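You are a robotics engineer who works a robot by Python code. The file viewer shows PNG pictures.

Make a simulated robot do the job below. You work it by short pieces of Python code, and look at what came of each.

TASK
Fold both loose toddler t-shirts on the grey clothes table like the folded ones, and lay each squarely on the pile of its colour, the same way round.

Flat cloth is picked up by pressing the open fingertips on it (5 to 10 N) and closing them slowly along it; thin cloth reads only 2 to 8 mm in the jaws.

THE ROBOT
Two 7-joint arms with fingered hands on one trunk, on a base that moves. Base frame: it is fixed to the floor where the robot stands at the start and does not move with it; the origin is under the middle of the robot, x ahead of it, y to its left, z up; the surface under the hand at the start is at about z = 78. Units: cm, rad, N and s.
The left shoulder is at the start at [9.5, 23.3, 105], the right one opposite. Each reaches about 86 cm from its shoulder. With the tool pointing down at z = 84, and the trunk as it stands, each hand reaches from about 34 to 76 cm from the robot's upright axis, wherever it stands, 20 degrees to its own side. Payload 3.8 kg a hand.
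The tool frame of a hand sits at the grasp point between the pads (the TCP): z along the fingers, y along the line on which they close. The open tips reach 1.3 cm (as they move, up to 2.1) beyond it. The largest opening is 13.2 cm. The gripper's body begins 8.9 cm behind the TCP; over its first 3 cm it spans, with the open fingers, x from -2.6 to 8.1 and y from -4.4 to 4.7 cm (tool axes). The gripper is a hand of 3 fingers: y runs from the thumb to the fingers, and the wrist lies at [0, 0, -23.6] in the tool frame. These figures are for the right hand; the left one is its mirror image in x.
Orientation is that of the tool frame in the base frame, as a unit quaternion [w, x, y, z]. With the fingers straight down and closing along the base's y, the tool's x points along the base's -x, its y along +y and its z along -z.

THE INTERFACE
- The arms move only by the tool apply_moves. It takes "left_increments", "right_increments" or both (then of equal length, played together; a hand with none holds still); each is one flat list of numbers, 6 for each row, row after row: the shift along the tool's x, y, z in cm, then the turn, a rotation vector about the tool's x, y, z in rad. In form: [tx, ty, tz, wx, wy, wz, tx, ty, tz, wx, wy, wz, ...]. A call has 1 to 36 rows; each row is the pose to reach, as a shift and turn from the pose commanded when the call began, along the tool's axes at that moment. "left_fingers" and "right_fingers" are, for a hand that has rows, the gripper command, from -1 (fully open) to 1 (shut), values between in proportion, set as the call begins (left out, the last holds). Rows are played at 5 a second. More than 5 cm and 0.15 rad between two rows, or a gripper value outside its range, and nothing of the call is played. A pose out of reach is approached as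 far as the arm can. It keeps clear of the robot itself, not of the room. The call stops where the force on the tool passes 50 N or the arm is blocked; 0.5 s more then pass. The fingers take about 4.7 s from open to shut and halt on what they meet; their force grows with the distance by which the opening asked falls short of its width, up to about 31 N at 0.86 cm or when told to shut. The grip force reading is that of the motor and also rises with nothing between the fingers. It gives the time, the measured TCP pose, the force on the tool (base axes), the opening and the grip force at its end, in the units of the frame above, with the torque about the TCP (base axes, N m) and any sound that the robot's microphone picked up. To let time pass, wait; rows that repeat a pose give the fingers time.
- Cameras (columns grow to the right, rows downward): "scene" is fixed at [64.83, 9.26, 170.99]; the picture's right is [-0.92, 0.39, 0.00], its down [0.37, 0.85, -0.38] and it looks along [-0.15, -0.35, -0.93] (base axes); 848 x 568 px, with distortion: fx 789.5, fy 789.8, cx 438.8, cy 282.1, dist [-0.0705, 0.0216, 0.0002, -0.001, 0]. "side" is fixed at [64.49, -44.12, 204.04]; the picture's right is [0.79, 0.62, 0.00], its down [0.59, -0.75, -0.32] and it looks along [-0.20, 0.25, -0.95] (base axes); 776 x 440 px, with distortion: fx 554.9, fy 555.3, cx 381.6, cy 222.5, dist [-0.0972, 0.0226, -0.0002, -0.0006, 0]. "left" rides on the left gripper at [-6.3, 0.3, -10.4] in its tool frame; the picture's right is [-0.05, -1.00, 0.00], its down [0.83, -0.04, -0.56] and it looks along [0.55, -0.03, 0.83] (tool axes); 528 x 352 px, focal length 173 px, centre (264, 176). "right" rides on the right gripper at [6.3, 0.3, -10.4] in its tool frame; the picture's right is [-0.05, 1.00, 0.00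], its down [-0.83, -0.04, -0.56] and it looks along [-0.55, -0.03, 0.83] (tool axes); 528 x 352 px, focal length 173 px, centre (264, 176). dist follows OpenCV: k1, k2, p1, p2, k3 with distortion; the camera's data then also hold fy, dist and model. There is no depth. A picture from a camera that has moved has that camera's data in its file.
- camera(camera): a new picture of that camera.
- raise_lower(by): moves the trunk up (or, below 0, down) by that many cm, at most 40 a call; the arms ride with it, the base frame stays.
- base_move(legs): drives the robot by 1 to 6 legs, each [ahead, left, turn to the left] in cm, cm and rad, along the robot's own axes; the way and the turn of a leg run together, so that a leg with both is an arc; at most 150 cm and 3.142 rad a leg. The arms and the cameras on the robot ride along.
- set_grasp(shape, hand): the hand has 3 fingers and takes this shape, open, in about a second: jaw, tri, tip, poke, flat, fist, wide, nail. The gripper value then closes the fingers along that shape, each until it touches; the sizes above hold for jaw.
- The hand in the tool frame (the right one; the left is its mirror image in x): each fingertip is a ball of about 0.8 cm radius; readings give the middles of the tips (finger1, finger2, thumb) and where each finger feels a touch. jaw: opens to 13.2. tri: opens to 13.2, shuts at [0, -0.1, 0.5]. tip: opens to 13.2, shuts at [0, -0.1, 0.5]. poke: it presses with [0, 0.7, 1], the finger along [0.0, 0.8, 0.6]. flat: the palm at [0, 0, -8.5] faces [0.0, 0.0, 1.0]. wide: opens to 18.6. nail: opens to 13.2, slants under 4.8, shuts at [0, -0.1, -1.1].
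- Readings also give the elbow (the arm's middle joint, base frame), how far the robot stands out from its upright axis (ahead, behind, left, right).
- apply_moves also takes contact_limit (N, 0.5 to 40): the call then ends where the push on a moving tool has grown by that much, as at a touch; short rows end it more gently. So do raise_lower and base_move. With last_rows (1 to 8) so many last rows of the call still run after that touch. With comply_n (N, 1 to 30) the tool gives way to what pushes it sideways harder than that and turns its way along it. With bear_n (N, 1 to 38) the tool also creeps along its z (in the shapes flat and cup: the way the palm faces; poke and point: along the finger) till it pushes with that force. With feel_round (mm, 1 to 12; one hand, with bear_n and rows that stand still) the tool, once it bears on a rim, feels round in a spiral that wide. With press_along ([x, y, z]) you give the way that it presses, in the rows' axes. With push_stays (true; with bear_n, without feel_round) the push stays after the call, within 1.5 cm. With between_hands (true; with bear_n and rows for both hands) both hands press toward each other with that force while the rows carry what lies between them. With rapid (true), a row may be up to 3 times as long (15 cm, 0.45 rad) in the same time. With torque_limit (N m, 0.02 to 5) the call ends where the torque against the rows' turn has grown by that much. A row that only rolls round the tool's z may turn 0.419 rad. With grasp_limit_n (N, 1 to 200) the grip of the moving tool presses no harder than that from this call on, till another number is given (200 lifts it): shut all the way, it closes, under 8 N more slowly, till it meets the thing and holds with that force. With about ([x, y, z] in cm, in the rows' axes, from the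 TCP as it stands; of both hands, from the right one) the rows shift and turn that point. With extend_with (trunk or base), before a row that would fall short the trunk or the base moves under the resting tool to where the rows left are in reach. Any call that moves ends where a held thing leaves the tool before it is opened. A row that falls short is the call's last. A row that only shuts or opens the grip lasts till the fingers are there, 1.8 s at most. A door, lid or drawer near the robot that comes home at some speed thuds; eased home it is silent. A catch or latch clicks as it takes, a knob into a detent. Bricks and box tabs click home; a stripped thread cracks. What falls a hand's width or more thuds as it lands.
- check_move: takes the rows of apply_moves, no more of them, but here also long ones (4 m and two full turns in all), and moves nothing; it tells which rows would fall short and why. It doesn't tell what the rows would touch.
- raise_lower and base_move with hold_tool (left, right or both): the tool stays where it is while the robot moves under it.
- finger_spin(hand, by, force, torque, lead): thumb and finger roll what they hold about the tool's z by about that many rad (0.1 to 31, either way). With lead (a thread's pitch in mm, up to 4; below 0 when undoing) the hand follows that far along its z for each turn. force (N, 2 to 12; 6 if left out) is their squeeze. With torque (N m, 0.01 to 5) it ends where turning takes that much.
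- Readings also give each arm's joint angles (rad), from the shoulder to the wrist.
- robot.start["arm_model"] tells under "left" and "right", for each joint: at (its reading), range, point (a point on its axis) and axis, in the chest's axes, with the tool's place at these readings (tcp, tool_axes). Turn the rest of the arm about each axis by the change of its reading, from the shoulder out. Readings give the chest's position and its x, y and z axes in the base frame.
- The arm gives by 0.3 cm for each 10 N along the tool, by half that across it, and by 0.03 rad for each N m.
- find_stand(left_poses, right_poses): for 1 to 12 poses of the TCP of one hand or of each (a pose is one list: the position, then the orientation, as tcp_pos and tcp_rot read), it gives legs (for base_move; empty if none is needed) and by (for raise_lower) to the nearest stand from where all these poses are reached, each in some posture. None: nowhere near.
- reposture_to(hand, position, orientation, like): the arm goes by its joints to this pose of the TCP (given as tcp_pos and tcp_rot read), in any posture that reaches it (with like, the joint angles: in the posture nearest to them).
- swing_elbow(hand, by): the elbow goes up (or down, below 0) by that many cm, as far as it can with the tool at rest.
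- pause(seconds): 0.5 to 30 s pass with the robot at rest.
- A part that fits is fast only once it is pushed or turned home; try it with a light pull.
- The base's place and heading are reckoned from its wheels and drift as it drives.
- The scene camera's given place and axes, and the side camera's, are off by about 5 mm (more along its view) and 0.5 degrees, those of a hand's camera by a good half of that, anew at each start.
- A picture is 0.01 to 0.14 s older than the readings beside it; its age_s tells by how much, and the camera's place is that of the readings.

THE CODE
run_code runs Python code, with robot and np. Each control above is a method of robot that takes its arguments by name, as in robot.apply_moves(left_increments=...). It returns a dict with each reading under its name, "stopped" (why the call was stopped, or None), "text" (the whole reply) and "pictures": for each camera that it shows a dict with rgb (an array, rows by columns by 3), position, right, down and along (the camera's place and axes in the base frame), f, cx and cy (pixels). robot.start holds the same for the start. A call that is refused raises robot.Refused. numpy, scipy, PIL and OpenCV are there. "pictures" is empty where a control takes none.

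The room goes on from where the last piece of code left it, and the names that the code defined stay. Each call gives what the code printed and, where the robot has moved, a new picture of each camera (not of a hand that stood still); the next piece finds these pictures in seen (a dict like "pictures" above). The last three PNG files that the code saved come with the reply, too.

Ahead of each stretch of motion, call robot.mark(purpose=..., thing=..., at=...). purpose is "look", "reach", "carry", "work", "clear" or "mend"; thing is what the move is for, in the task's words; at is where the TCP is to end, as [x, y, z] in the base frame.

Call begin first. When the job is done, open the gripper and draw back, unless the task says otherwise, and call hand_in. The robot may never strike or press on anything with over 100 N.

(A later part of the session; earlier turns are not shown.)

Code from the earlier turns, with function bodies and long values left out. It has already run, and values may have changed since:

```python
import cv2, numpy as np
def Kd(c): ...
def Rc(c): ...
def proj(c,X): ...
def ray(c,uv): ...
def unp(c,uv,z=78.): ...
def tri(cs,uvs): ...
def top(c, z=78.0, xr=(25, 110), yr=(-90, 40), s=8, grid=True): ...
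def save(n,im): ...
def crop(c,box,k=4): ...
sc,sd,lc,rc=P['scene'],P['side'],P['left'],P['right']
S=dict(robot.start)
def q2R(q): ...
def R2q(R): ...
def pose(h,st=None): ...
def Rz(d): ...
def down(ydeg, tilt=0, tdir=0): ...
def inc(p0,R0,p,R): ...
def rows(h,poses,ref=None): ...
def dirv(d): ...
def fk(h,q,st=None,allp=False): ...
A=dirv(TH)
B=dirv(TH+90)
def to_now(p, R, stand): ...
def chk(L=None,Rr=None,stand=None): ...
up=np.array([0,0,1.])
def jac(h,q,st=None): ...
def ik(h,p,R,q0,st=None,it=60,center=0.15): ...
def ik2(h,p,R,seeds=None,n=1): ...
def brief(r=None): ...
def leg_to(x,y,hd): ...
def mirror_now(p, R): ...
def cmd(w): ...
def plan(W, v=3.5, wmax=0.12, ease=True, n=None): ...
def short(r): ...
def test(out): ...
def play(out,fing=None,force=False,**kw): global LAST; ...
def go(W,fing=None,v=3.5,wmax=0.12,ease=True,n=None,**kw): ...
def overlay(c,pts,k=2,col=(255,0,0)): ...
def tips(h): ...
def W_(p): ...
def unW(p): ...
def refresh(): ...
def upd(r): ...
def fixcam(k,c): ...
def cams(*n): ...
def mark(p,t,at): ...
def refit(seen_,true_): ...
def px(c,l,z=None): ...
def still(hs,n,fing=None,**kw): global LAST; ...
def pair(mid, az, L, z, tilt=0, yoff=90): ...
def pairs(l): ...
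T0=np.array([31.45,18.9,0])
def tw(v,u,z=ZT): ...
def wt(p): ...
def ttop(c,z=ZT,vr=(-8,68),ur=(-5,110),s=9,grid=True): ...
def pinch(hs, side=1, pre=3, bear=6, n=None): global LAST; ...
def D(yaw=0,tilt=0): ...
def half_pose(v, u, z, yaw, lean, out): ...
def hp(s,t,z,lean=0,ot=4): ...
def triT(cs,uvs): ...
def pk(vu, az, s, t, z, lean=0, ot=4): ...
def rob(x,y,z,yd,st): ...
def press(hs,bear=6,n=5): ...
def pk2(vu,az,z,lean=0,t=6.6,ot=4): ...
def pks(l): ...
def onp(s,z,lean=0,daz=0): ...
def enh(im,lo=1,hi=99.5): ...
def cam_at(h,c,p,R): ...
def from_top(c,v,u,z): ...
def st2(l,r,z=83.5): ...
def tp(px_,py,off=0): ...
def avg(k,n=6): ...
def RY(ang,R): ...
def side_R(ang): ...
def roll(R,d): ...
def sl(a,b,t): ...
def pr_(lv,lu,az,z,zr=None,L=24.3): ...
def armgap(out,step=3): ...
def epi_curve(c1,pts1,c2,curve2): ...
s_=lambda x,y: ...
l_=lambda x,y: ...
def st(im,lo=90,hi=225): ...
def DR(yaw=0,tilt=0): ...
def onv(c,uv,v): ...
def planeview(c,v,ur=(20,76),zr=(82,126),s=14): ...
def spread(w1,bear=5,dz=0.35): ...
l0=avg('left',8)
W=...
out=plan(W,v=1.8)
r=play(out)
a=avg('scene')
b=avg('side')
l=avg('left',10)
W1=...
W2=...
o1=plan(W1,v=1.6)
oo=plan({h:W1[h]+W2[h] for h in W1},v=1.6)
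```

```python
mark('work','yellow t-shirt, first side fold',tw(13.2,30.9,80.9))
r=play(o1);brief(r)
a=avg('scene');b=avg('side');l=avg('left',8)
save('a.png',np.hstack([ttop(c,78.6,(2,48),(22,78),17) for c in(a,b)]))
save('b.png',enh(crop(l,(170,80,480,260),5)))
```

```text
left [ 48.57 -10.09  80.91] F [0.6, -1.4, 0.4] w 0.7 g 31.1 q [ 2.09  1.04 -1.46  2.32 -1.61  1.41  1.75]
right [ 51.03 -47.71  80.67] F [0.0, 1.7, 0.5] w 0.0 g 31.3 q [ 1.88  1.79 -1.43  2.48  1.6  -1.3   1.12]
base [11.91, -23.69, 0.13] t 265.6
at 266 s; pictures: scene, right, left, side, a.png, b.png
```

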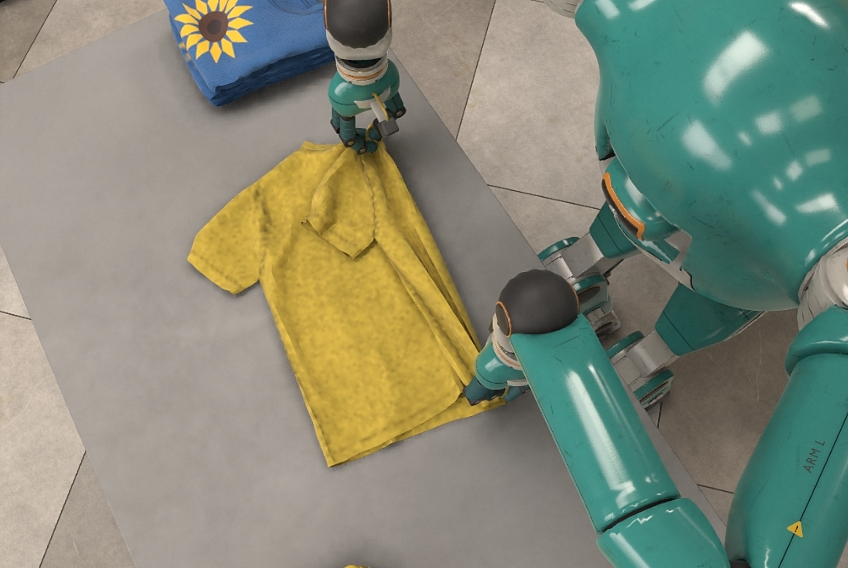

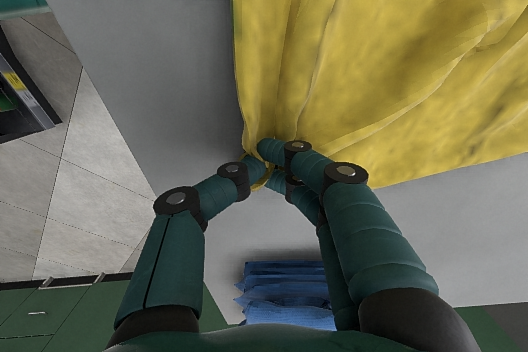

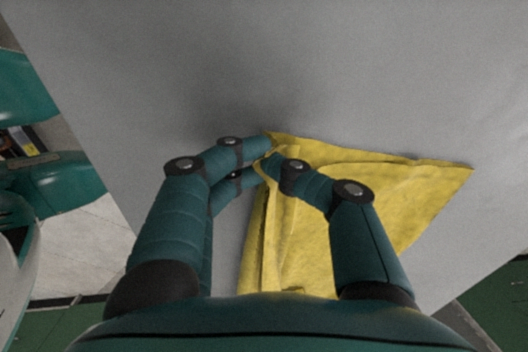

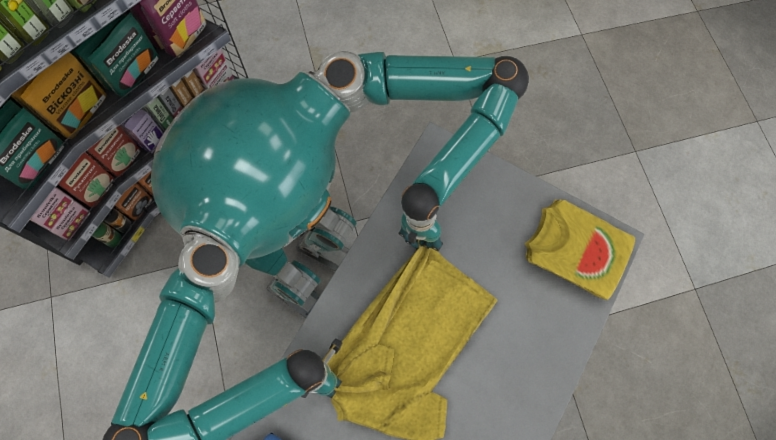

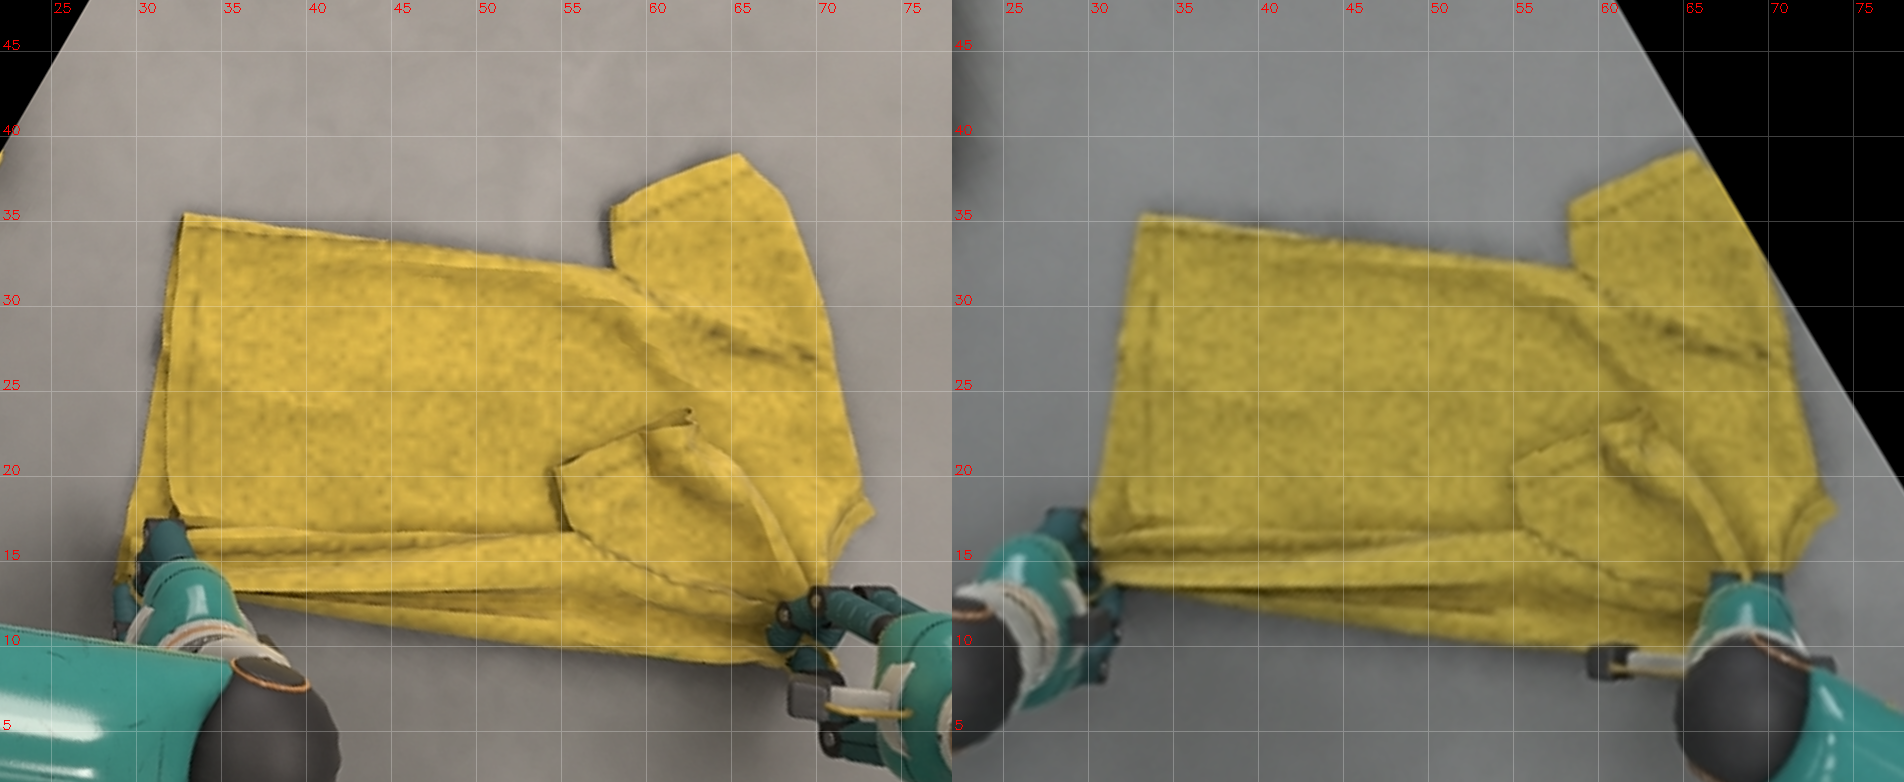

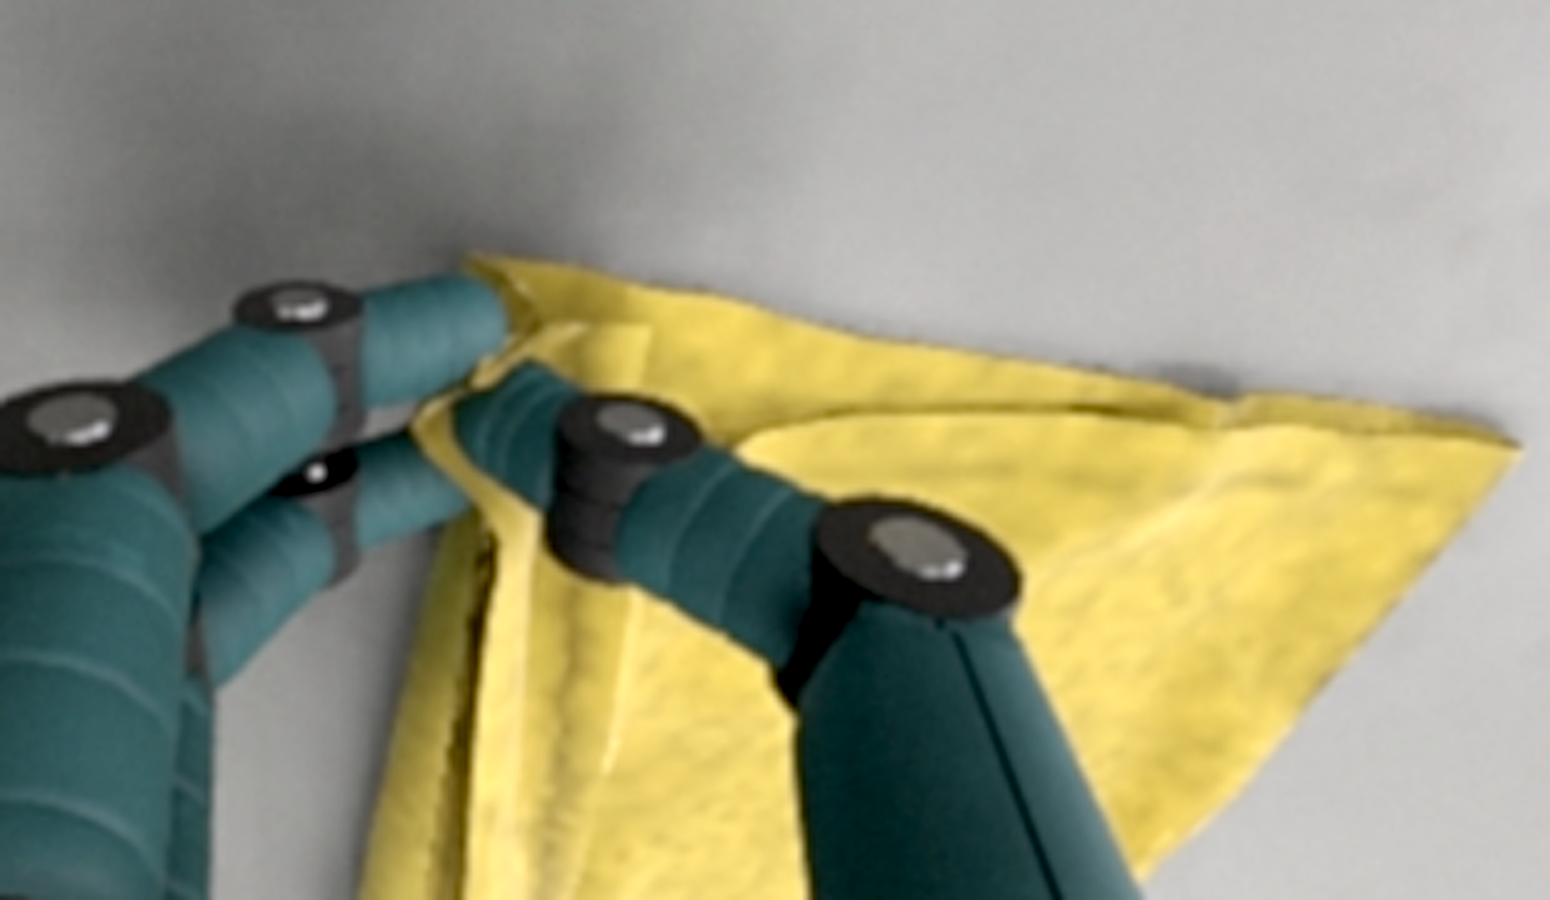

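```python
W2={'left':[(tw(10.8,30.6,80.6),D(-3,-1)),(tw(8.2,30.3,80.7),D(-6,-8)),(tw(7.9,30.3,84.5),D(-7,-10))],
    'right':[(tw(8.6,68.3,80.55),DR(-3,-4)),(tw(6.0,68.0,80.8),DR(-6,-12)),(tw(5.9,68.0,84.5),DR(-7,-13))]}
o2=plan(W2,v=1.1);print(test(o2),len(o2['left']))
mark('clear','yellow t-shirt, first side fold',tw(7.9,30.3,84.5))
r=play(o2,{'left':3.6,'right':3.6})
W3={'left':[(tw(15,32,87.5),D(-7,-4)),(tw(27,34,87),D(-7,0)),(tw(32.4,34.8,84),D(-7,0))],
    'right':[(tw(15,67,87.5),DR(-5,-5)),(tw(28,65.8,87),DR(0,0)),(tw(35.2,65.2,84),DR(3,0))]}
o3=plan(W3,v=3.5);print(test(o3),len(o3['left']))
mark('reach','far hem corner and sleeve of the yellow t-shirt',tw(32.4,34.8,79.7))
r=play(o3);brief(r)
a=avg('scene');b=avg('side');l=avg('left',8);rr=avg('right',8)
save('a.png',np.hstack([ttop(c,78.6,(2,48),(22,78),17) for c in(a,b)]))
save('b.png',np.hstack([ttop(c,78.6,(2,48),(22,78),17) for c in(l,rr)]))
```

```text
{} 11
{} 11
left [ 68.11 -11.49  83.98] F [0.4, 0.0, -0.2] w 3.71 g 0.1 q [ 2.12  0.76 -1.42  1.39 -1.44  1.52  0.96]
right [ 74.78 -41.4   83.97] F [-0.2, 0.2, 0.0] w 3.73 g 0.0 q [ 2.02  1.18 -1.43  1.42  1.73 -1.5   0.64]
base [11.91, -23.69, 0.13] t 270.8
at 271 s; pictures: scene, right, left, side, a.png, b.png
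```

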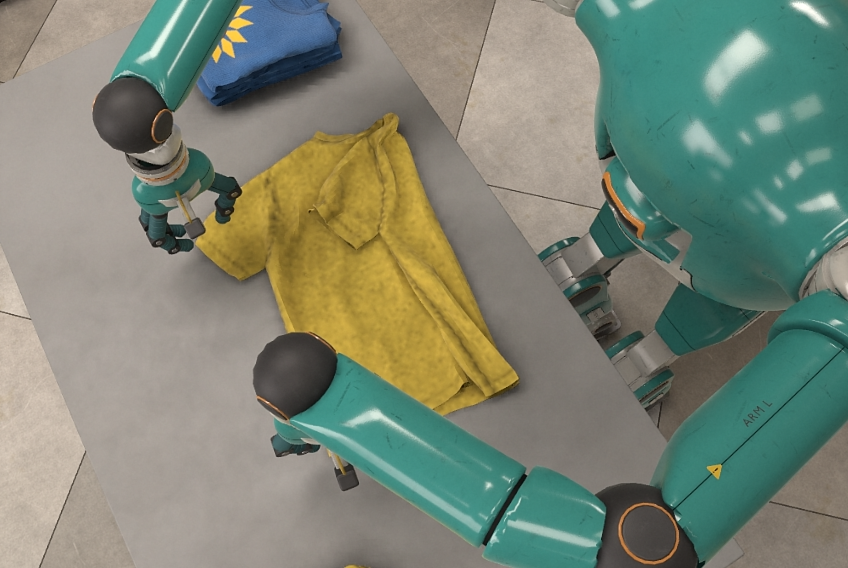

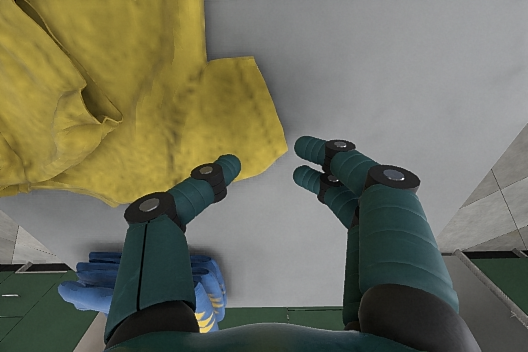

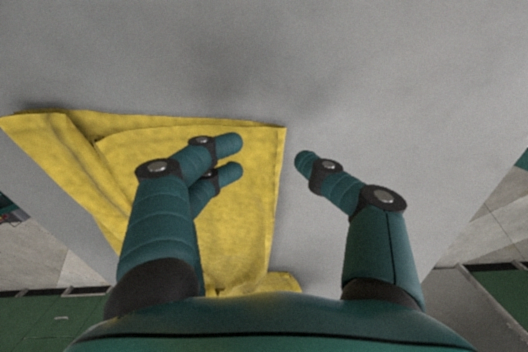

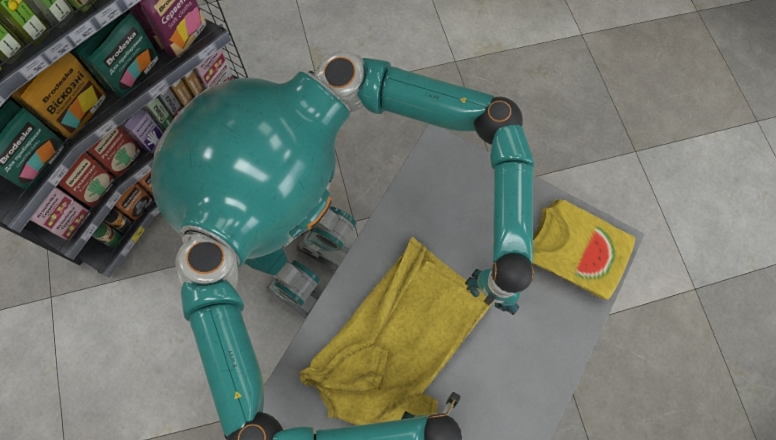

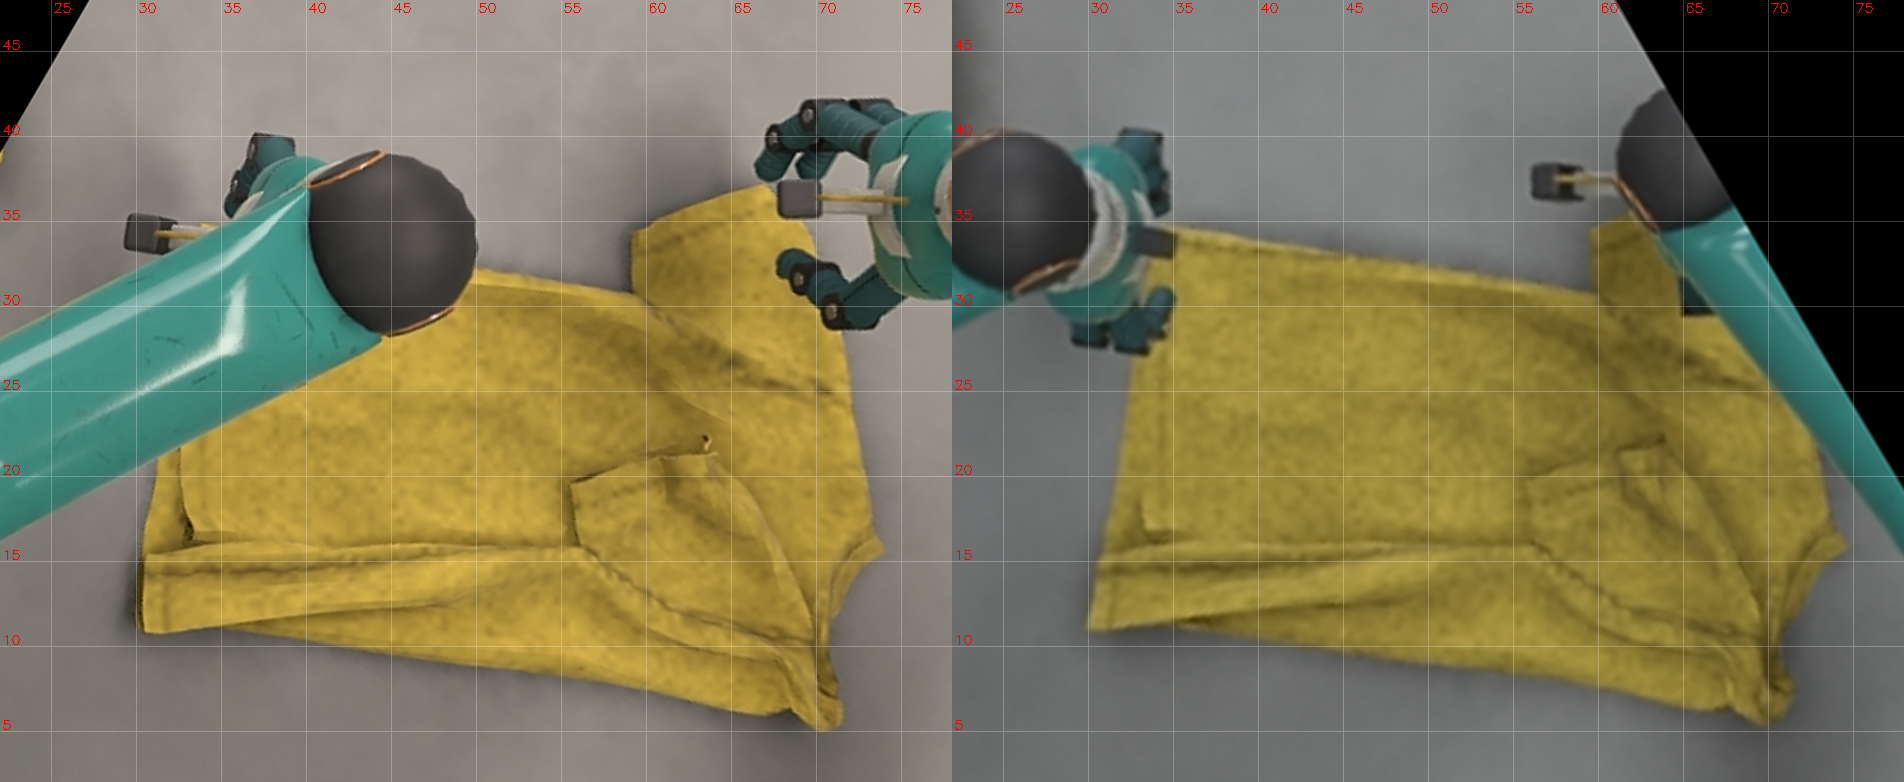

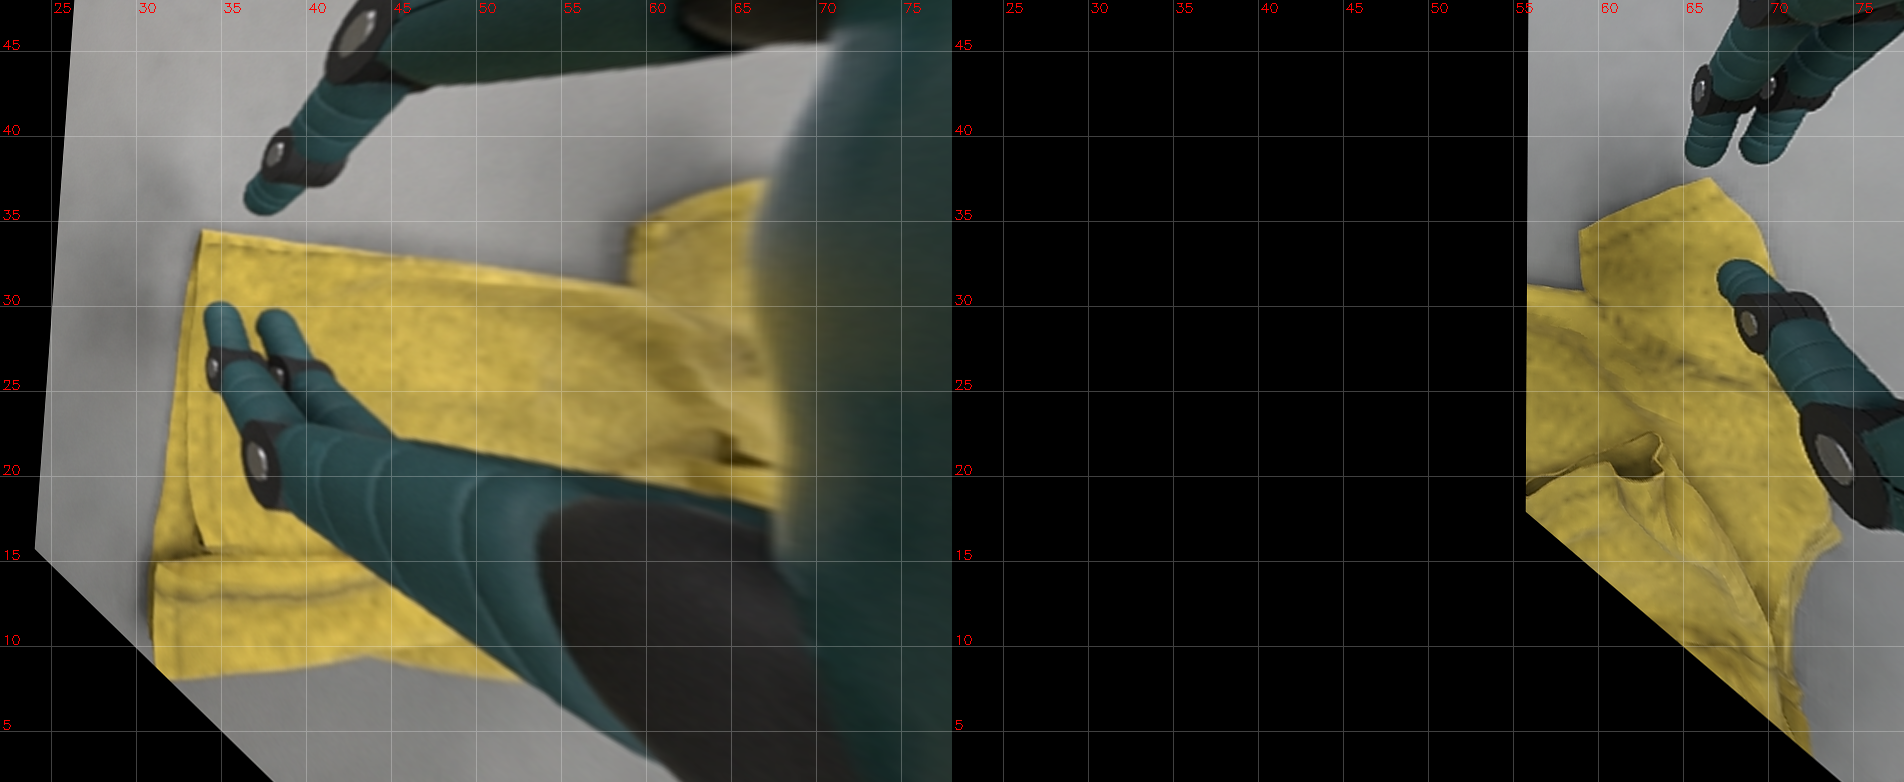

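```python
a=avg('scene',12);b=avg('side',12);rr=avg('right',12)
save('a.png',np.hstack([enh(ttop(c,79.3,(1,27),(52,78),36)) for c in(a,b)]))
save('b.png',enh(crop(rr,(0,60,200,230),8)))
save('c.png',np.hstack([enh(ttop(b,82,(32,61),(0,26),32)),enh(ttop(sd,82,(32,61),(0,26),32))]))
```

```text
at 271 s; pictures: a.png, b.png, c.png
```

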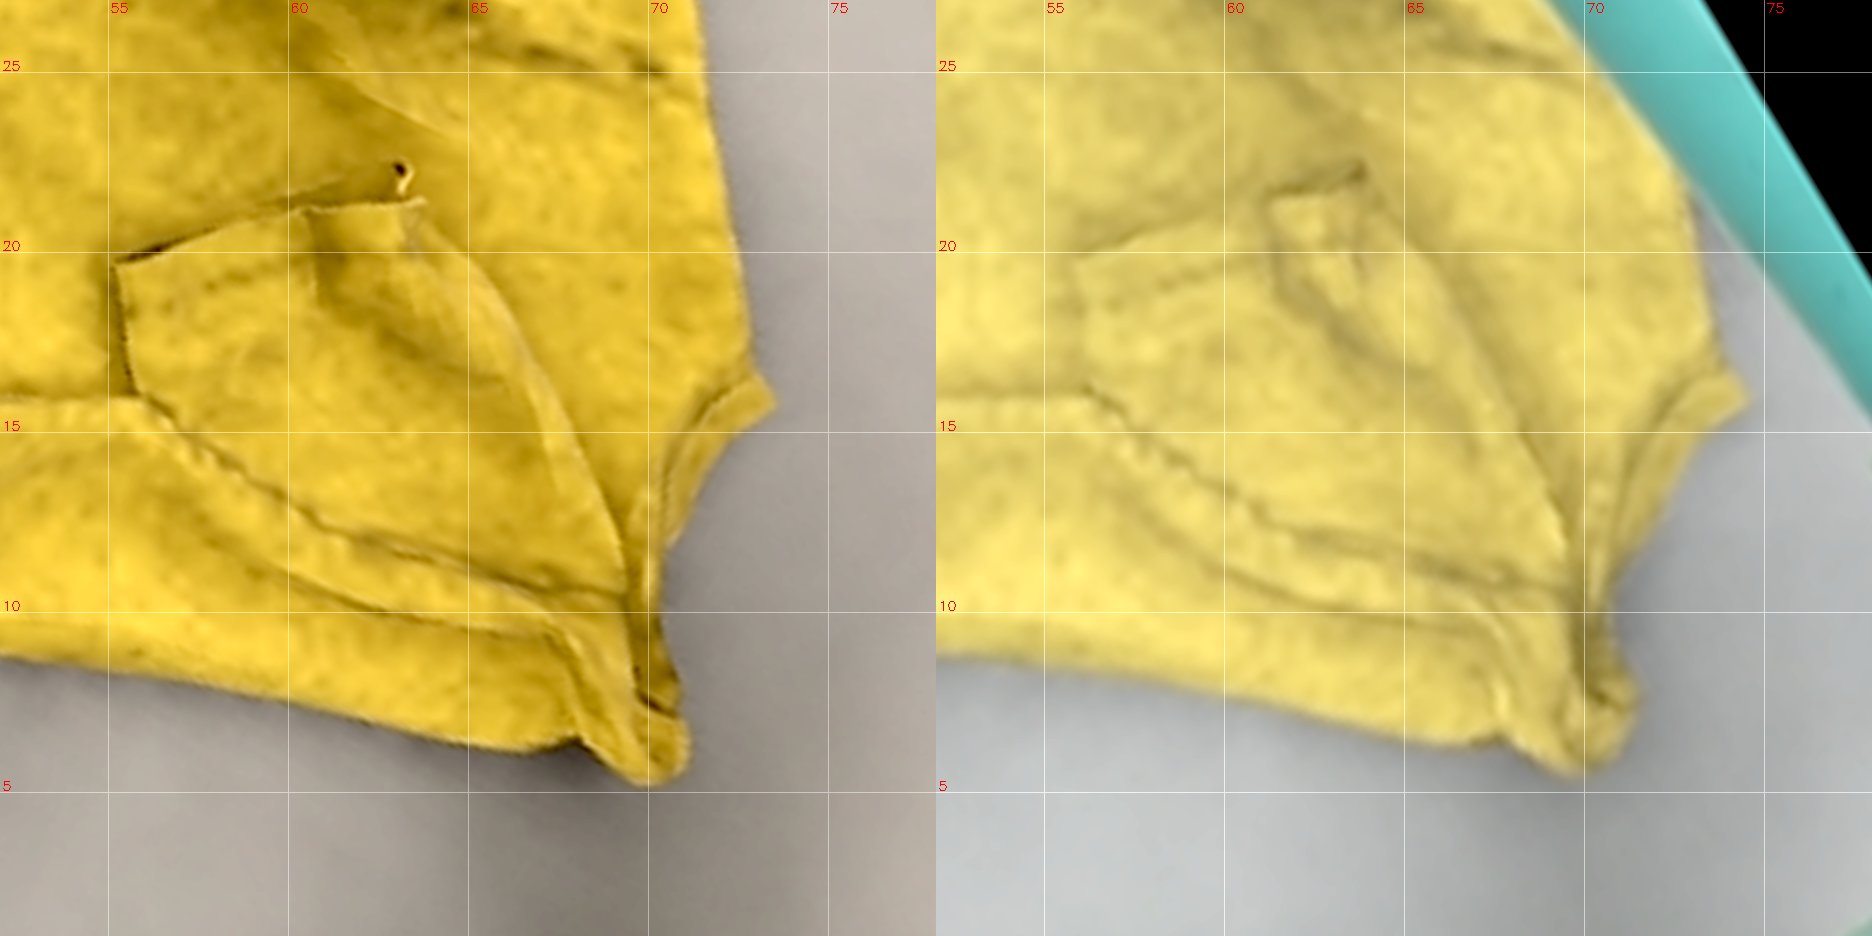

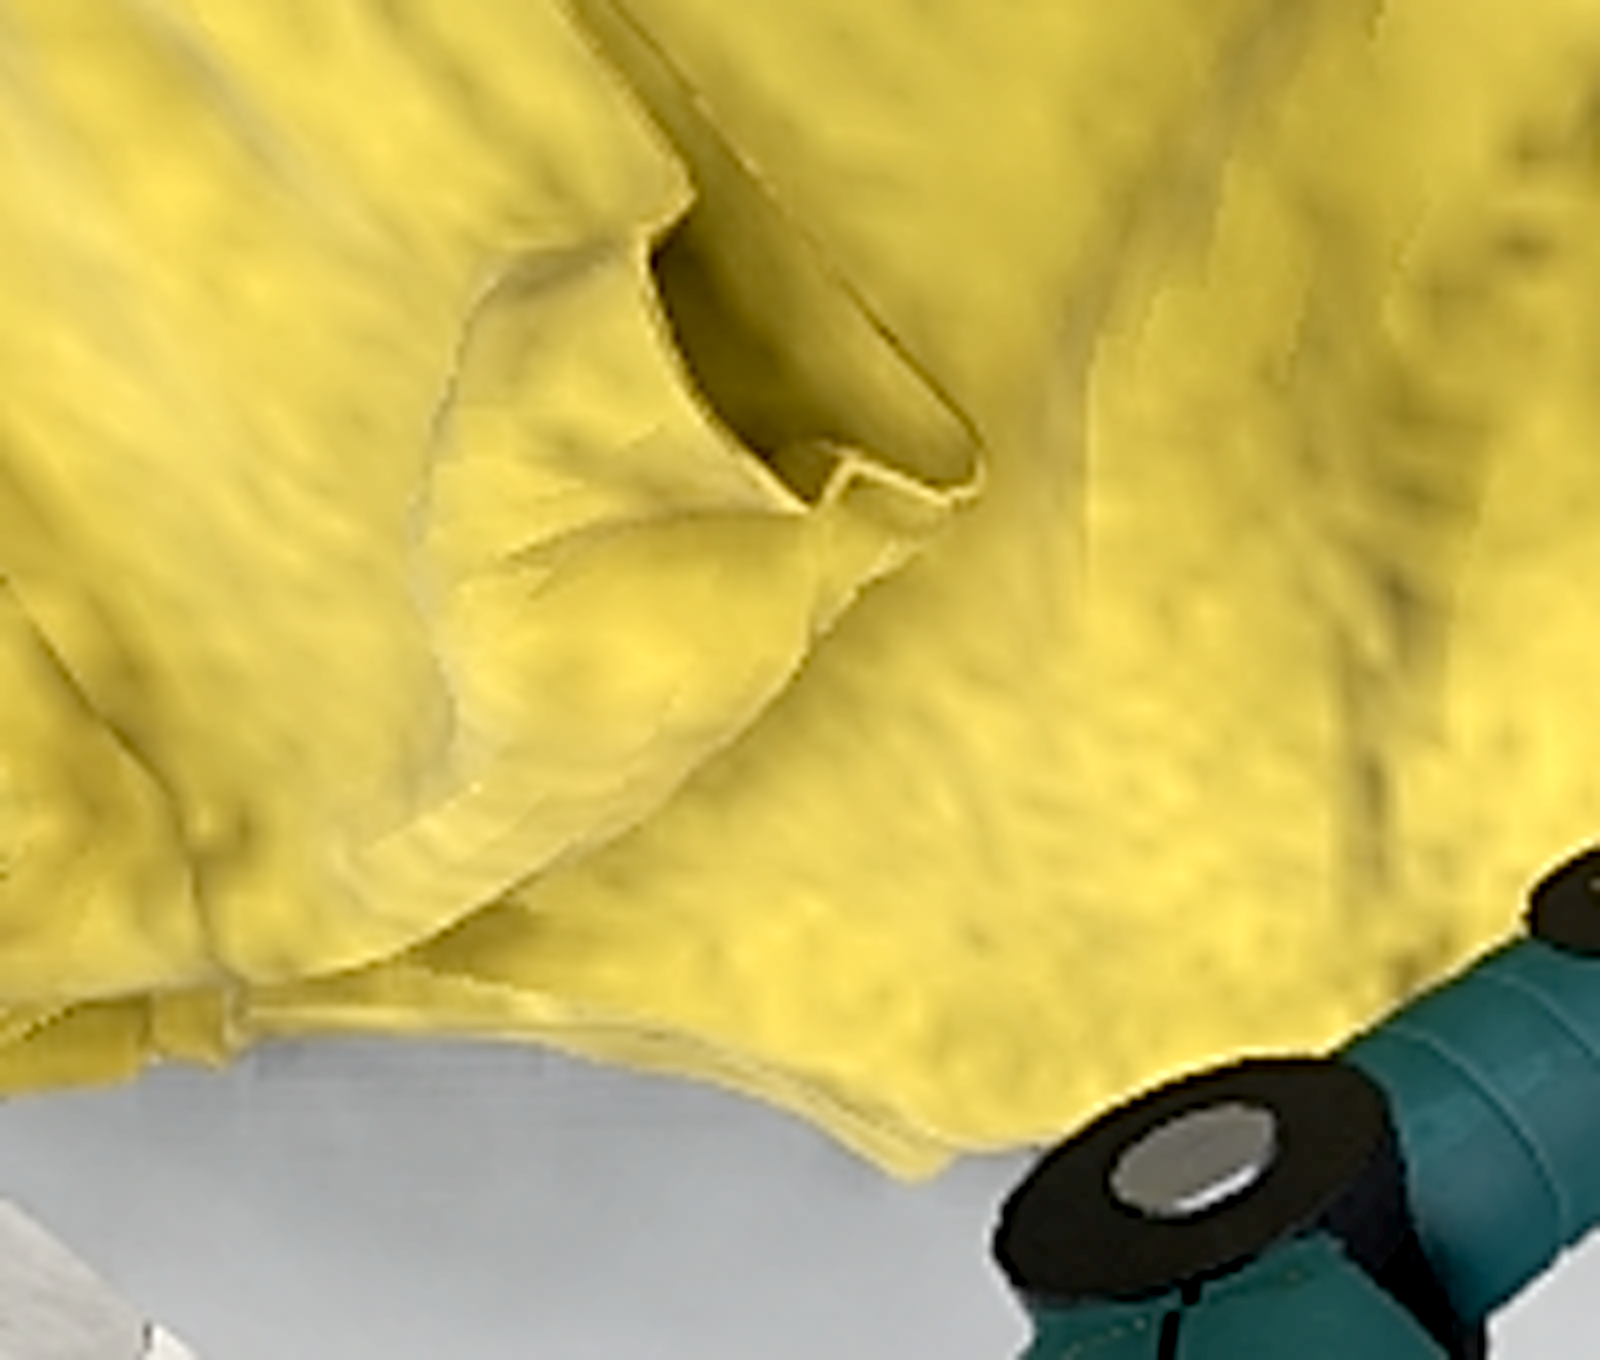

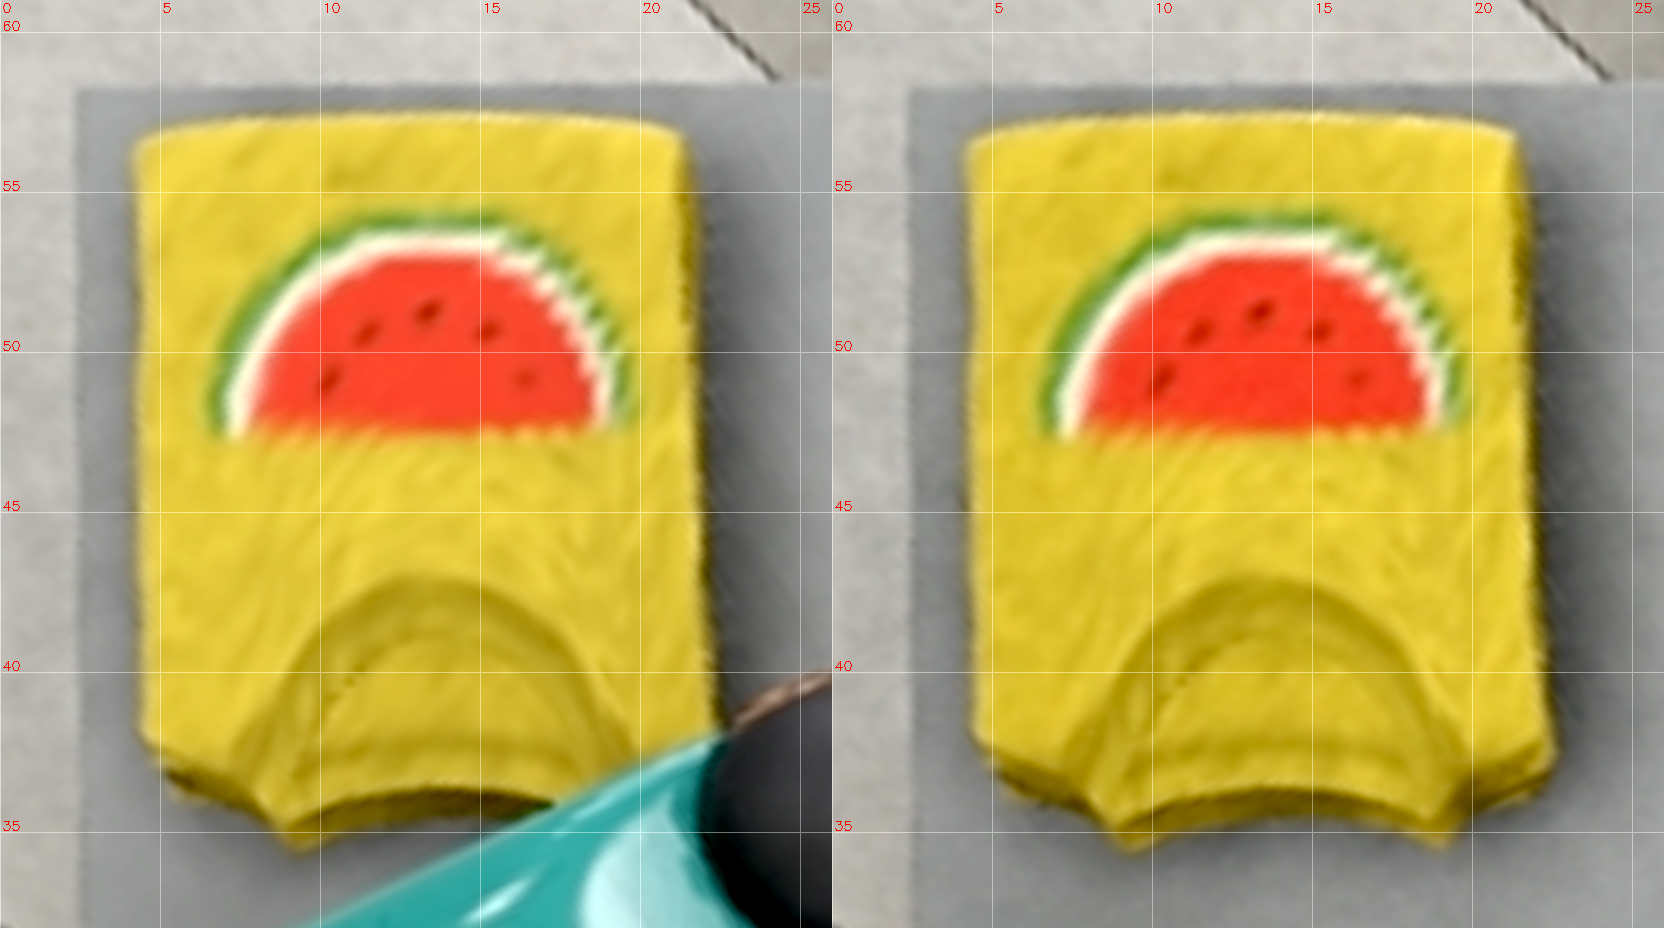

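```python
O=np.array([11.2,30.4]);angS=-8.0
nS=np.array([np.cos(np.radians(8)),np.sin(np.radians(8))]);aS=np.array([-nS[1],nS[0]])
def sp(x,y,z): v,u=O+x*nS+y*aS;return tw(v,u,z)
def sxy(p): d=wt(p)[:2]-O;return np.round([d@nS,d@aS,p[2]],1)
W={'left':[(sp(20.8,2.5,82),D(-8,0)),(sp(20.8,2.5,80.5),D(-8,0))],'right':[(sp(27.5,32.3,82),DR(-5,0)),(sp(27.3,32.4,80.6),DR(-8,0))]}
r=go(W,v=1.6)
r=press(['left','right'],6);brief(r)
cs0=cams('left','right')
r=pinch(['left','right'],{'left':1,'right':-1},pre=0);brief(r)
cs=cams('left','right')
save('a.png',np.vstack([np.hstack([crop(c[k],(140,70,400,240),3.5) for k in('left','right')]) for c in(cs0,cs)]))
print(sxy(pose('left')[0]),sxy(pose('right')[0]))
```

```text
left [ 67.2  -12.56  79.75] F [-0.3, 1.1, 5.7] w 3.65 g 0.0 q [ 2.06  0.74 -1.44  1.43 -1.49  1.45  1.  ]
right [ 73.43 -42.42  79.33] F [-0.3, -0.2, 5.3] w 3.73 g 0.1 q [ 1.93  1.22 -1.45  1.51  1.68 -1.41  0.86]
base [11.91, -23.69, 0.13] t 274.6
left [ 65.49 -12.58  79.74] F [0.4, -0.7, 3.5] w 0.0 g 31.1 q [ 2.05  0.77 -1.44  1.53 -1.5   1.45  1.07]
right [ 71.63 -42.37  79.36] F [0.0, -0.3, 5.0] w 0.0 g 31.4 q [ 1.93  1.25 -1.44  1.61  1.67 -1.4   0.92]
base [11.91, -23.69, 0.13] t 277.1
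[19.   2.6 79.7] [25.5 32.3 79.4]
at 277 s; pictures: scene, right, left, side, a.png
```

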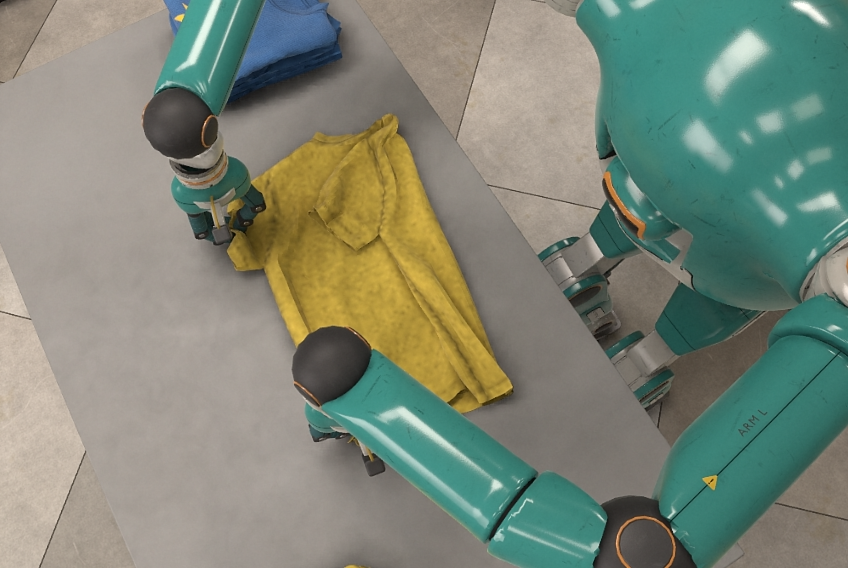

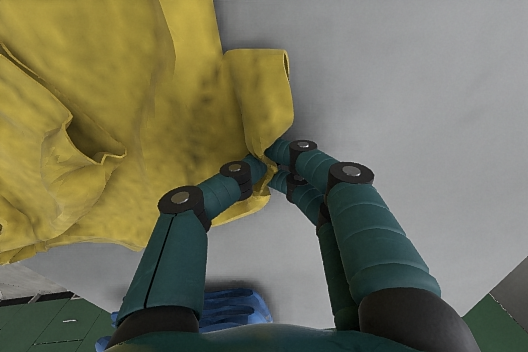

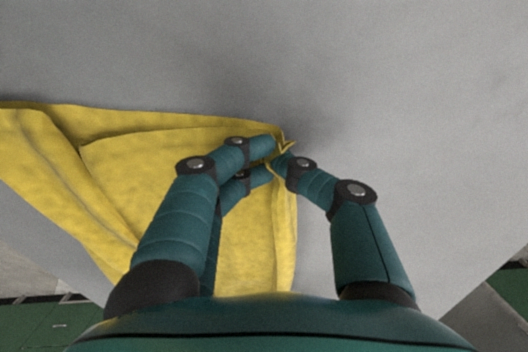

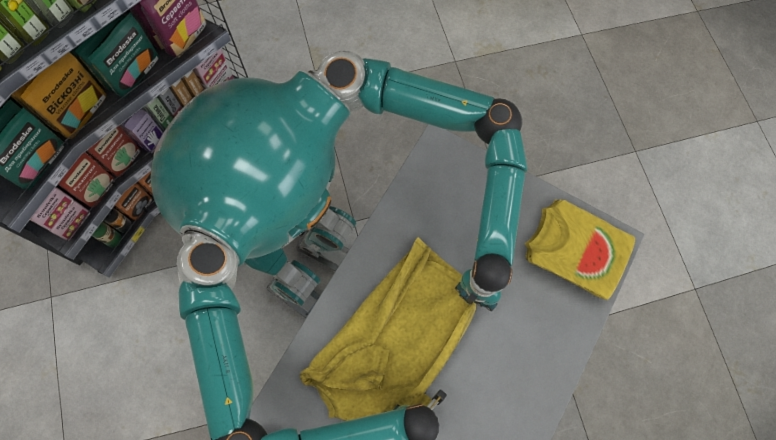

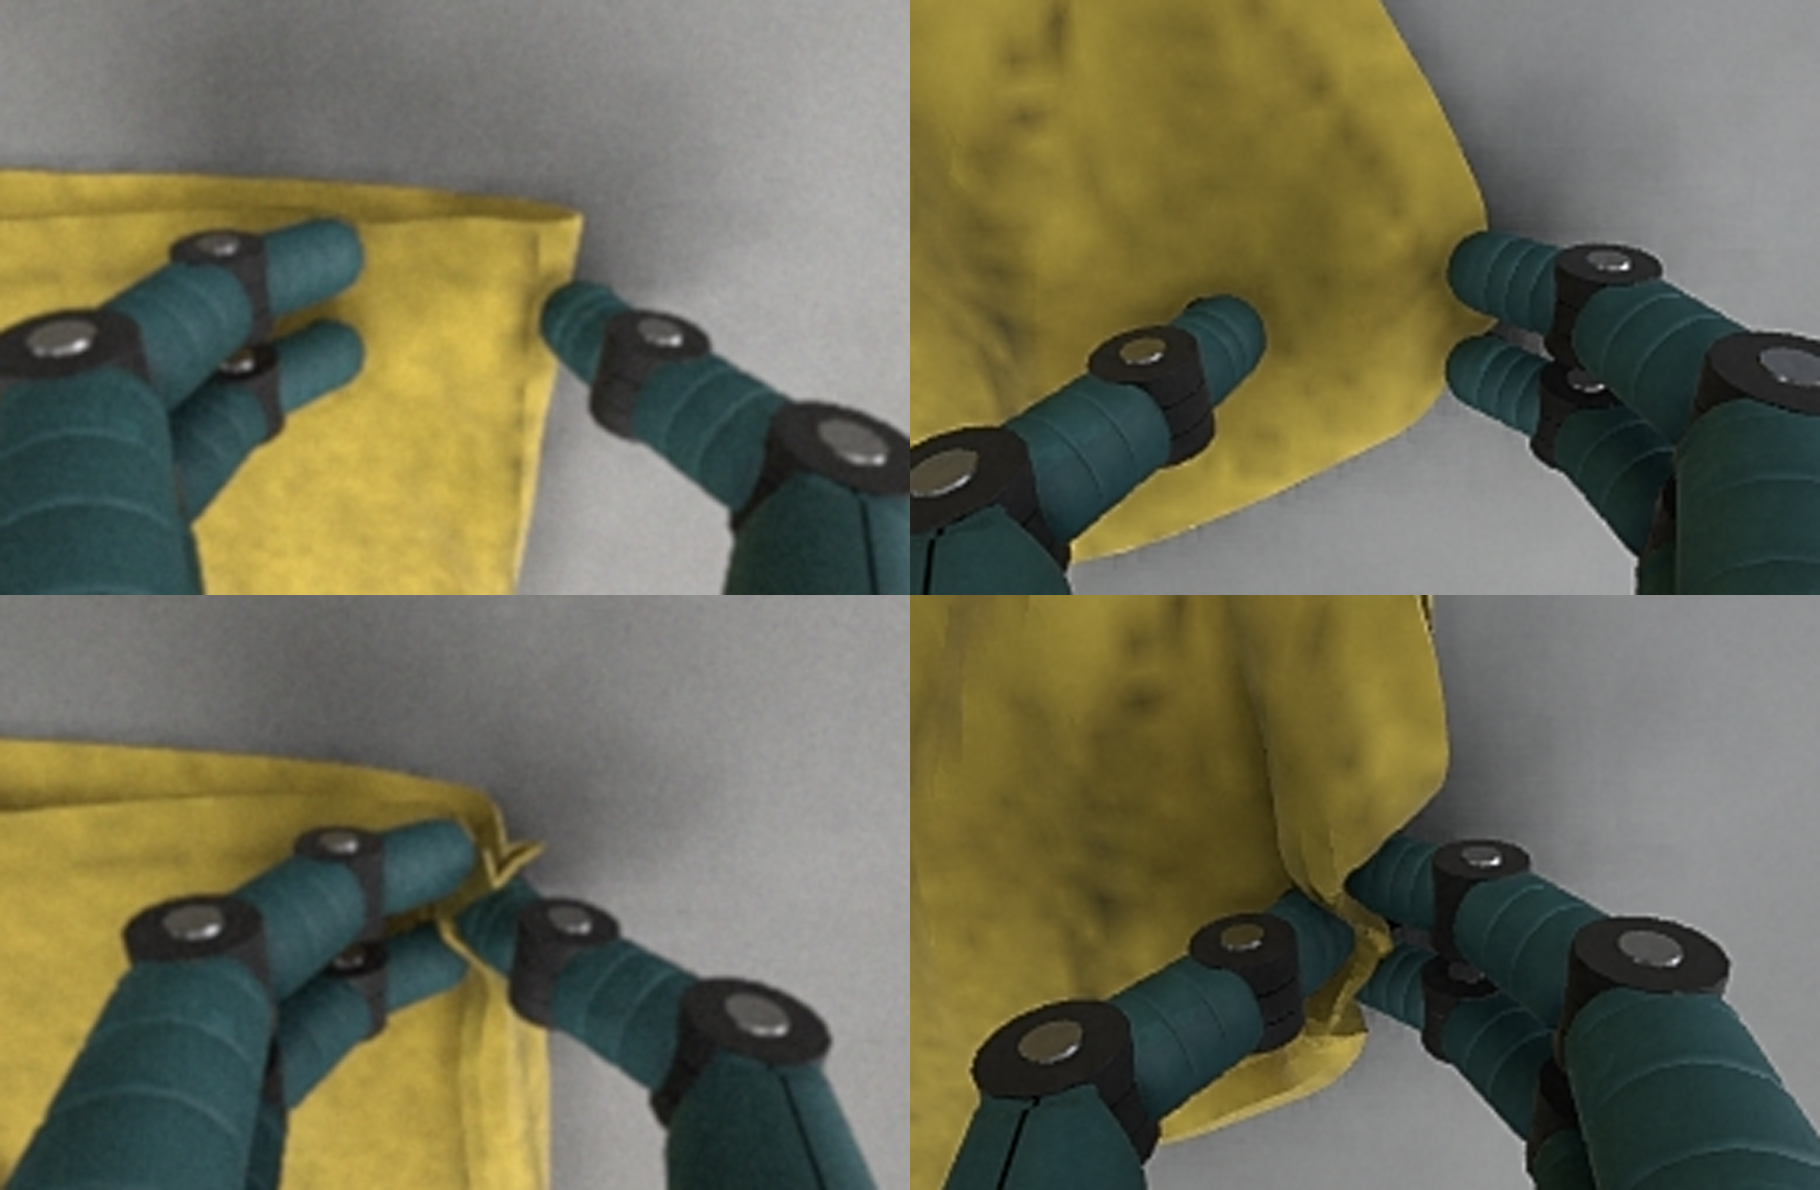

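```python
W={'left':[(sp(18.9,2.4,81.8),D(-8,7)),(sp(17.3,2.3,83.2),D(-8,17)),(sp(15.9,2.25,82.8),D(-8,24)),(sp(15.0,2.2,81.5),D(-8,28))],
   'right':[(sp(23.6,32.4,84.4),DR(-8,4)),(sp(17,32.1,87),DR(-8,9)),(sp(11.4,31.7,85.2),DR(-8,11)),(sp(8.8,31.4,82.6),DR(-8,11))]}
out=plan(W,v=2.0);print(test(out),len(out['left']),np.round([np.linalg.norm(x[0]-y[0]) for x,y in zip(out['left'],out['right'])],1))
mark('work','yellow t-shirt, second side fold',sp(8.8,31.4,82.6))
r=play(out);brief(r)
def stop_(c,z=78.8,xr=(-6,32),yr=(-6,48),s=17):
    xs=np.arange(xr[1],xr[0],-1/s);ys=np.arange(yr[0],yr[1],1/s);Y,X=np.meshgrid(ys,xs)
    V=O[0]+X*nS[0]+Y*aS[0];U=O[1]+X*nS[1]+Y*aS[1]
    P_=T0+V[...,None]*A-U[...,None]*B+z*up
    uv=proj(c,P_).astype(np.float32);im=cv2.remap(np.ascontiguousarray(c['rgb']),uv[...,0],uv[...,1],cv2.INTER_CUBIC);ov=im.copy()
    for x in range(int(np.ceil(xr[0]/5))*5,int(xr[1])+1,5):
        r=int(round((xr[1]-x)*s));cv2.line(ov,(0,r),(im.shape[1],r),(255,255,255),1)
        for I in(im,ov): cv2.putText(I,str(x),(2,r-2),0,0.45,(255,0,0),1)
    for y in range(int(np.ceil(yr[0]/5))*5,int(yr[1])+1,5):
        q=int(round((y-yr[0])*s));cv2.line(ov,(q,0),(q,im.shape[0]),(255,255,255),1)
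        for I in(im,ov): cv2.putText(I,str(y),(q+2,12),0,0.45,(255,0,0),1)
    return cv2.addWeighted(im,0.75,ov,0.25,0)
a=avg('scene');b=avg('side');l=avg('left',6);rr=avg('right',6)
save('a.png',np.vstack([np.hstack([stop_(c) for c in(a,b)]),np.hstack([stop_(c) for c in(l,rr)])]))
```

```text
{} 14 [30.4 30.5 30.5 30.5 30.4 30.2 30.1 30.  30.  29.9 29.9 29.9 29.9 29.9]
left [ 61.43 -12.04  81.21] F [1.0, -0.1, 0.7] w 0.0 g 30.7 q [ 2.07  0.96 -1.51  2.16 -2.05  1.35  1.61]
right [ 54.92 -41.28  82.45] F [-0.4, 0.5, -0.1] w 0.0 g 31.2 q [ 1.97  1.56 -1.4   2.46  1.47 -1.37  1.52]
base [11.91, -23.69, 0.13] t 281.4
at 282 s; pictures: scene, right, left, side, a.png
```

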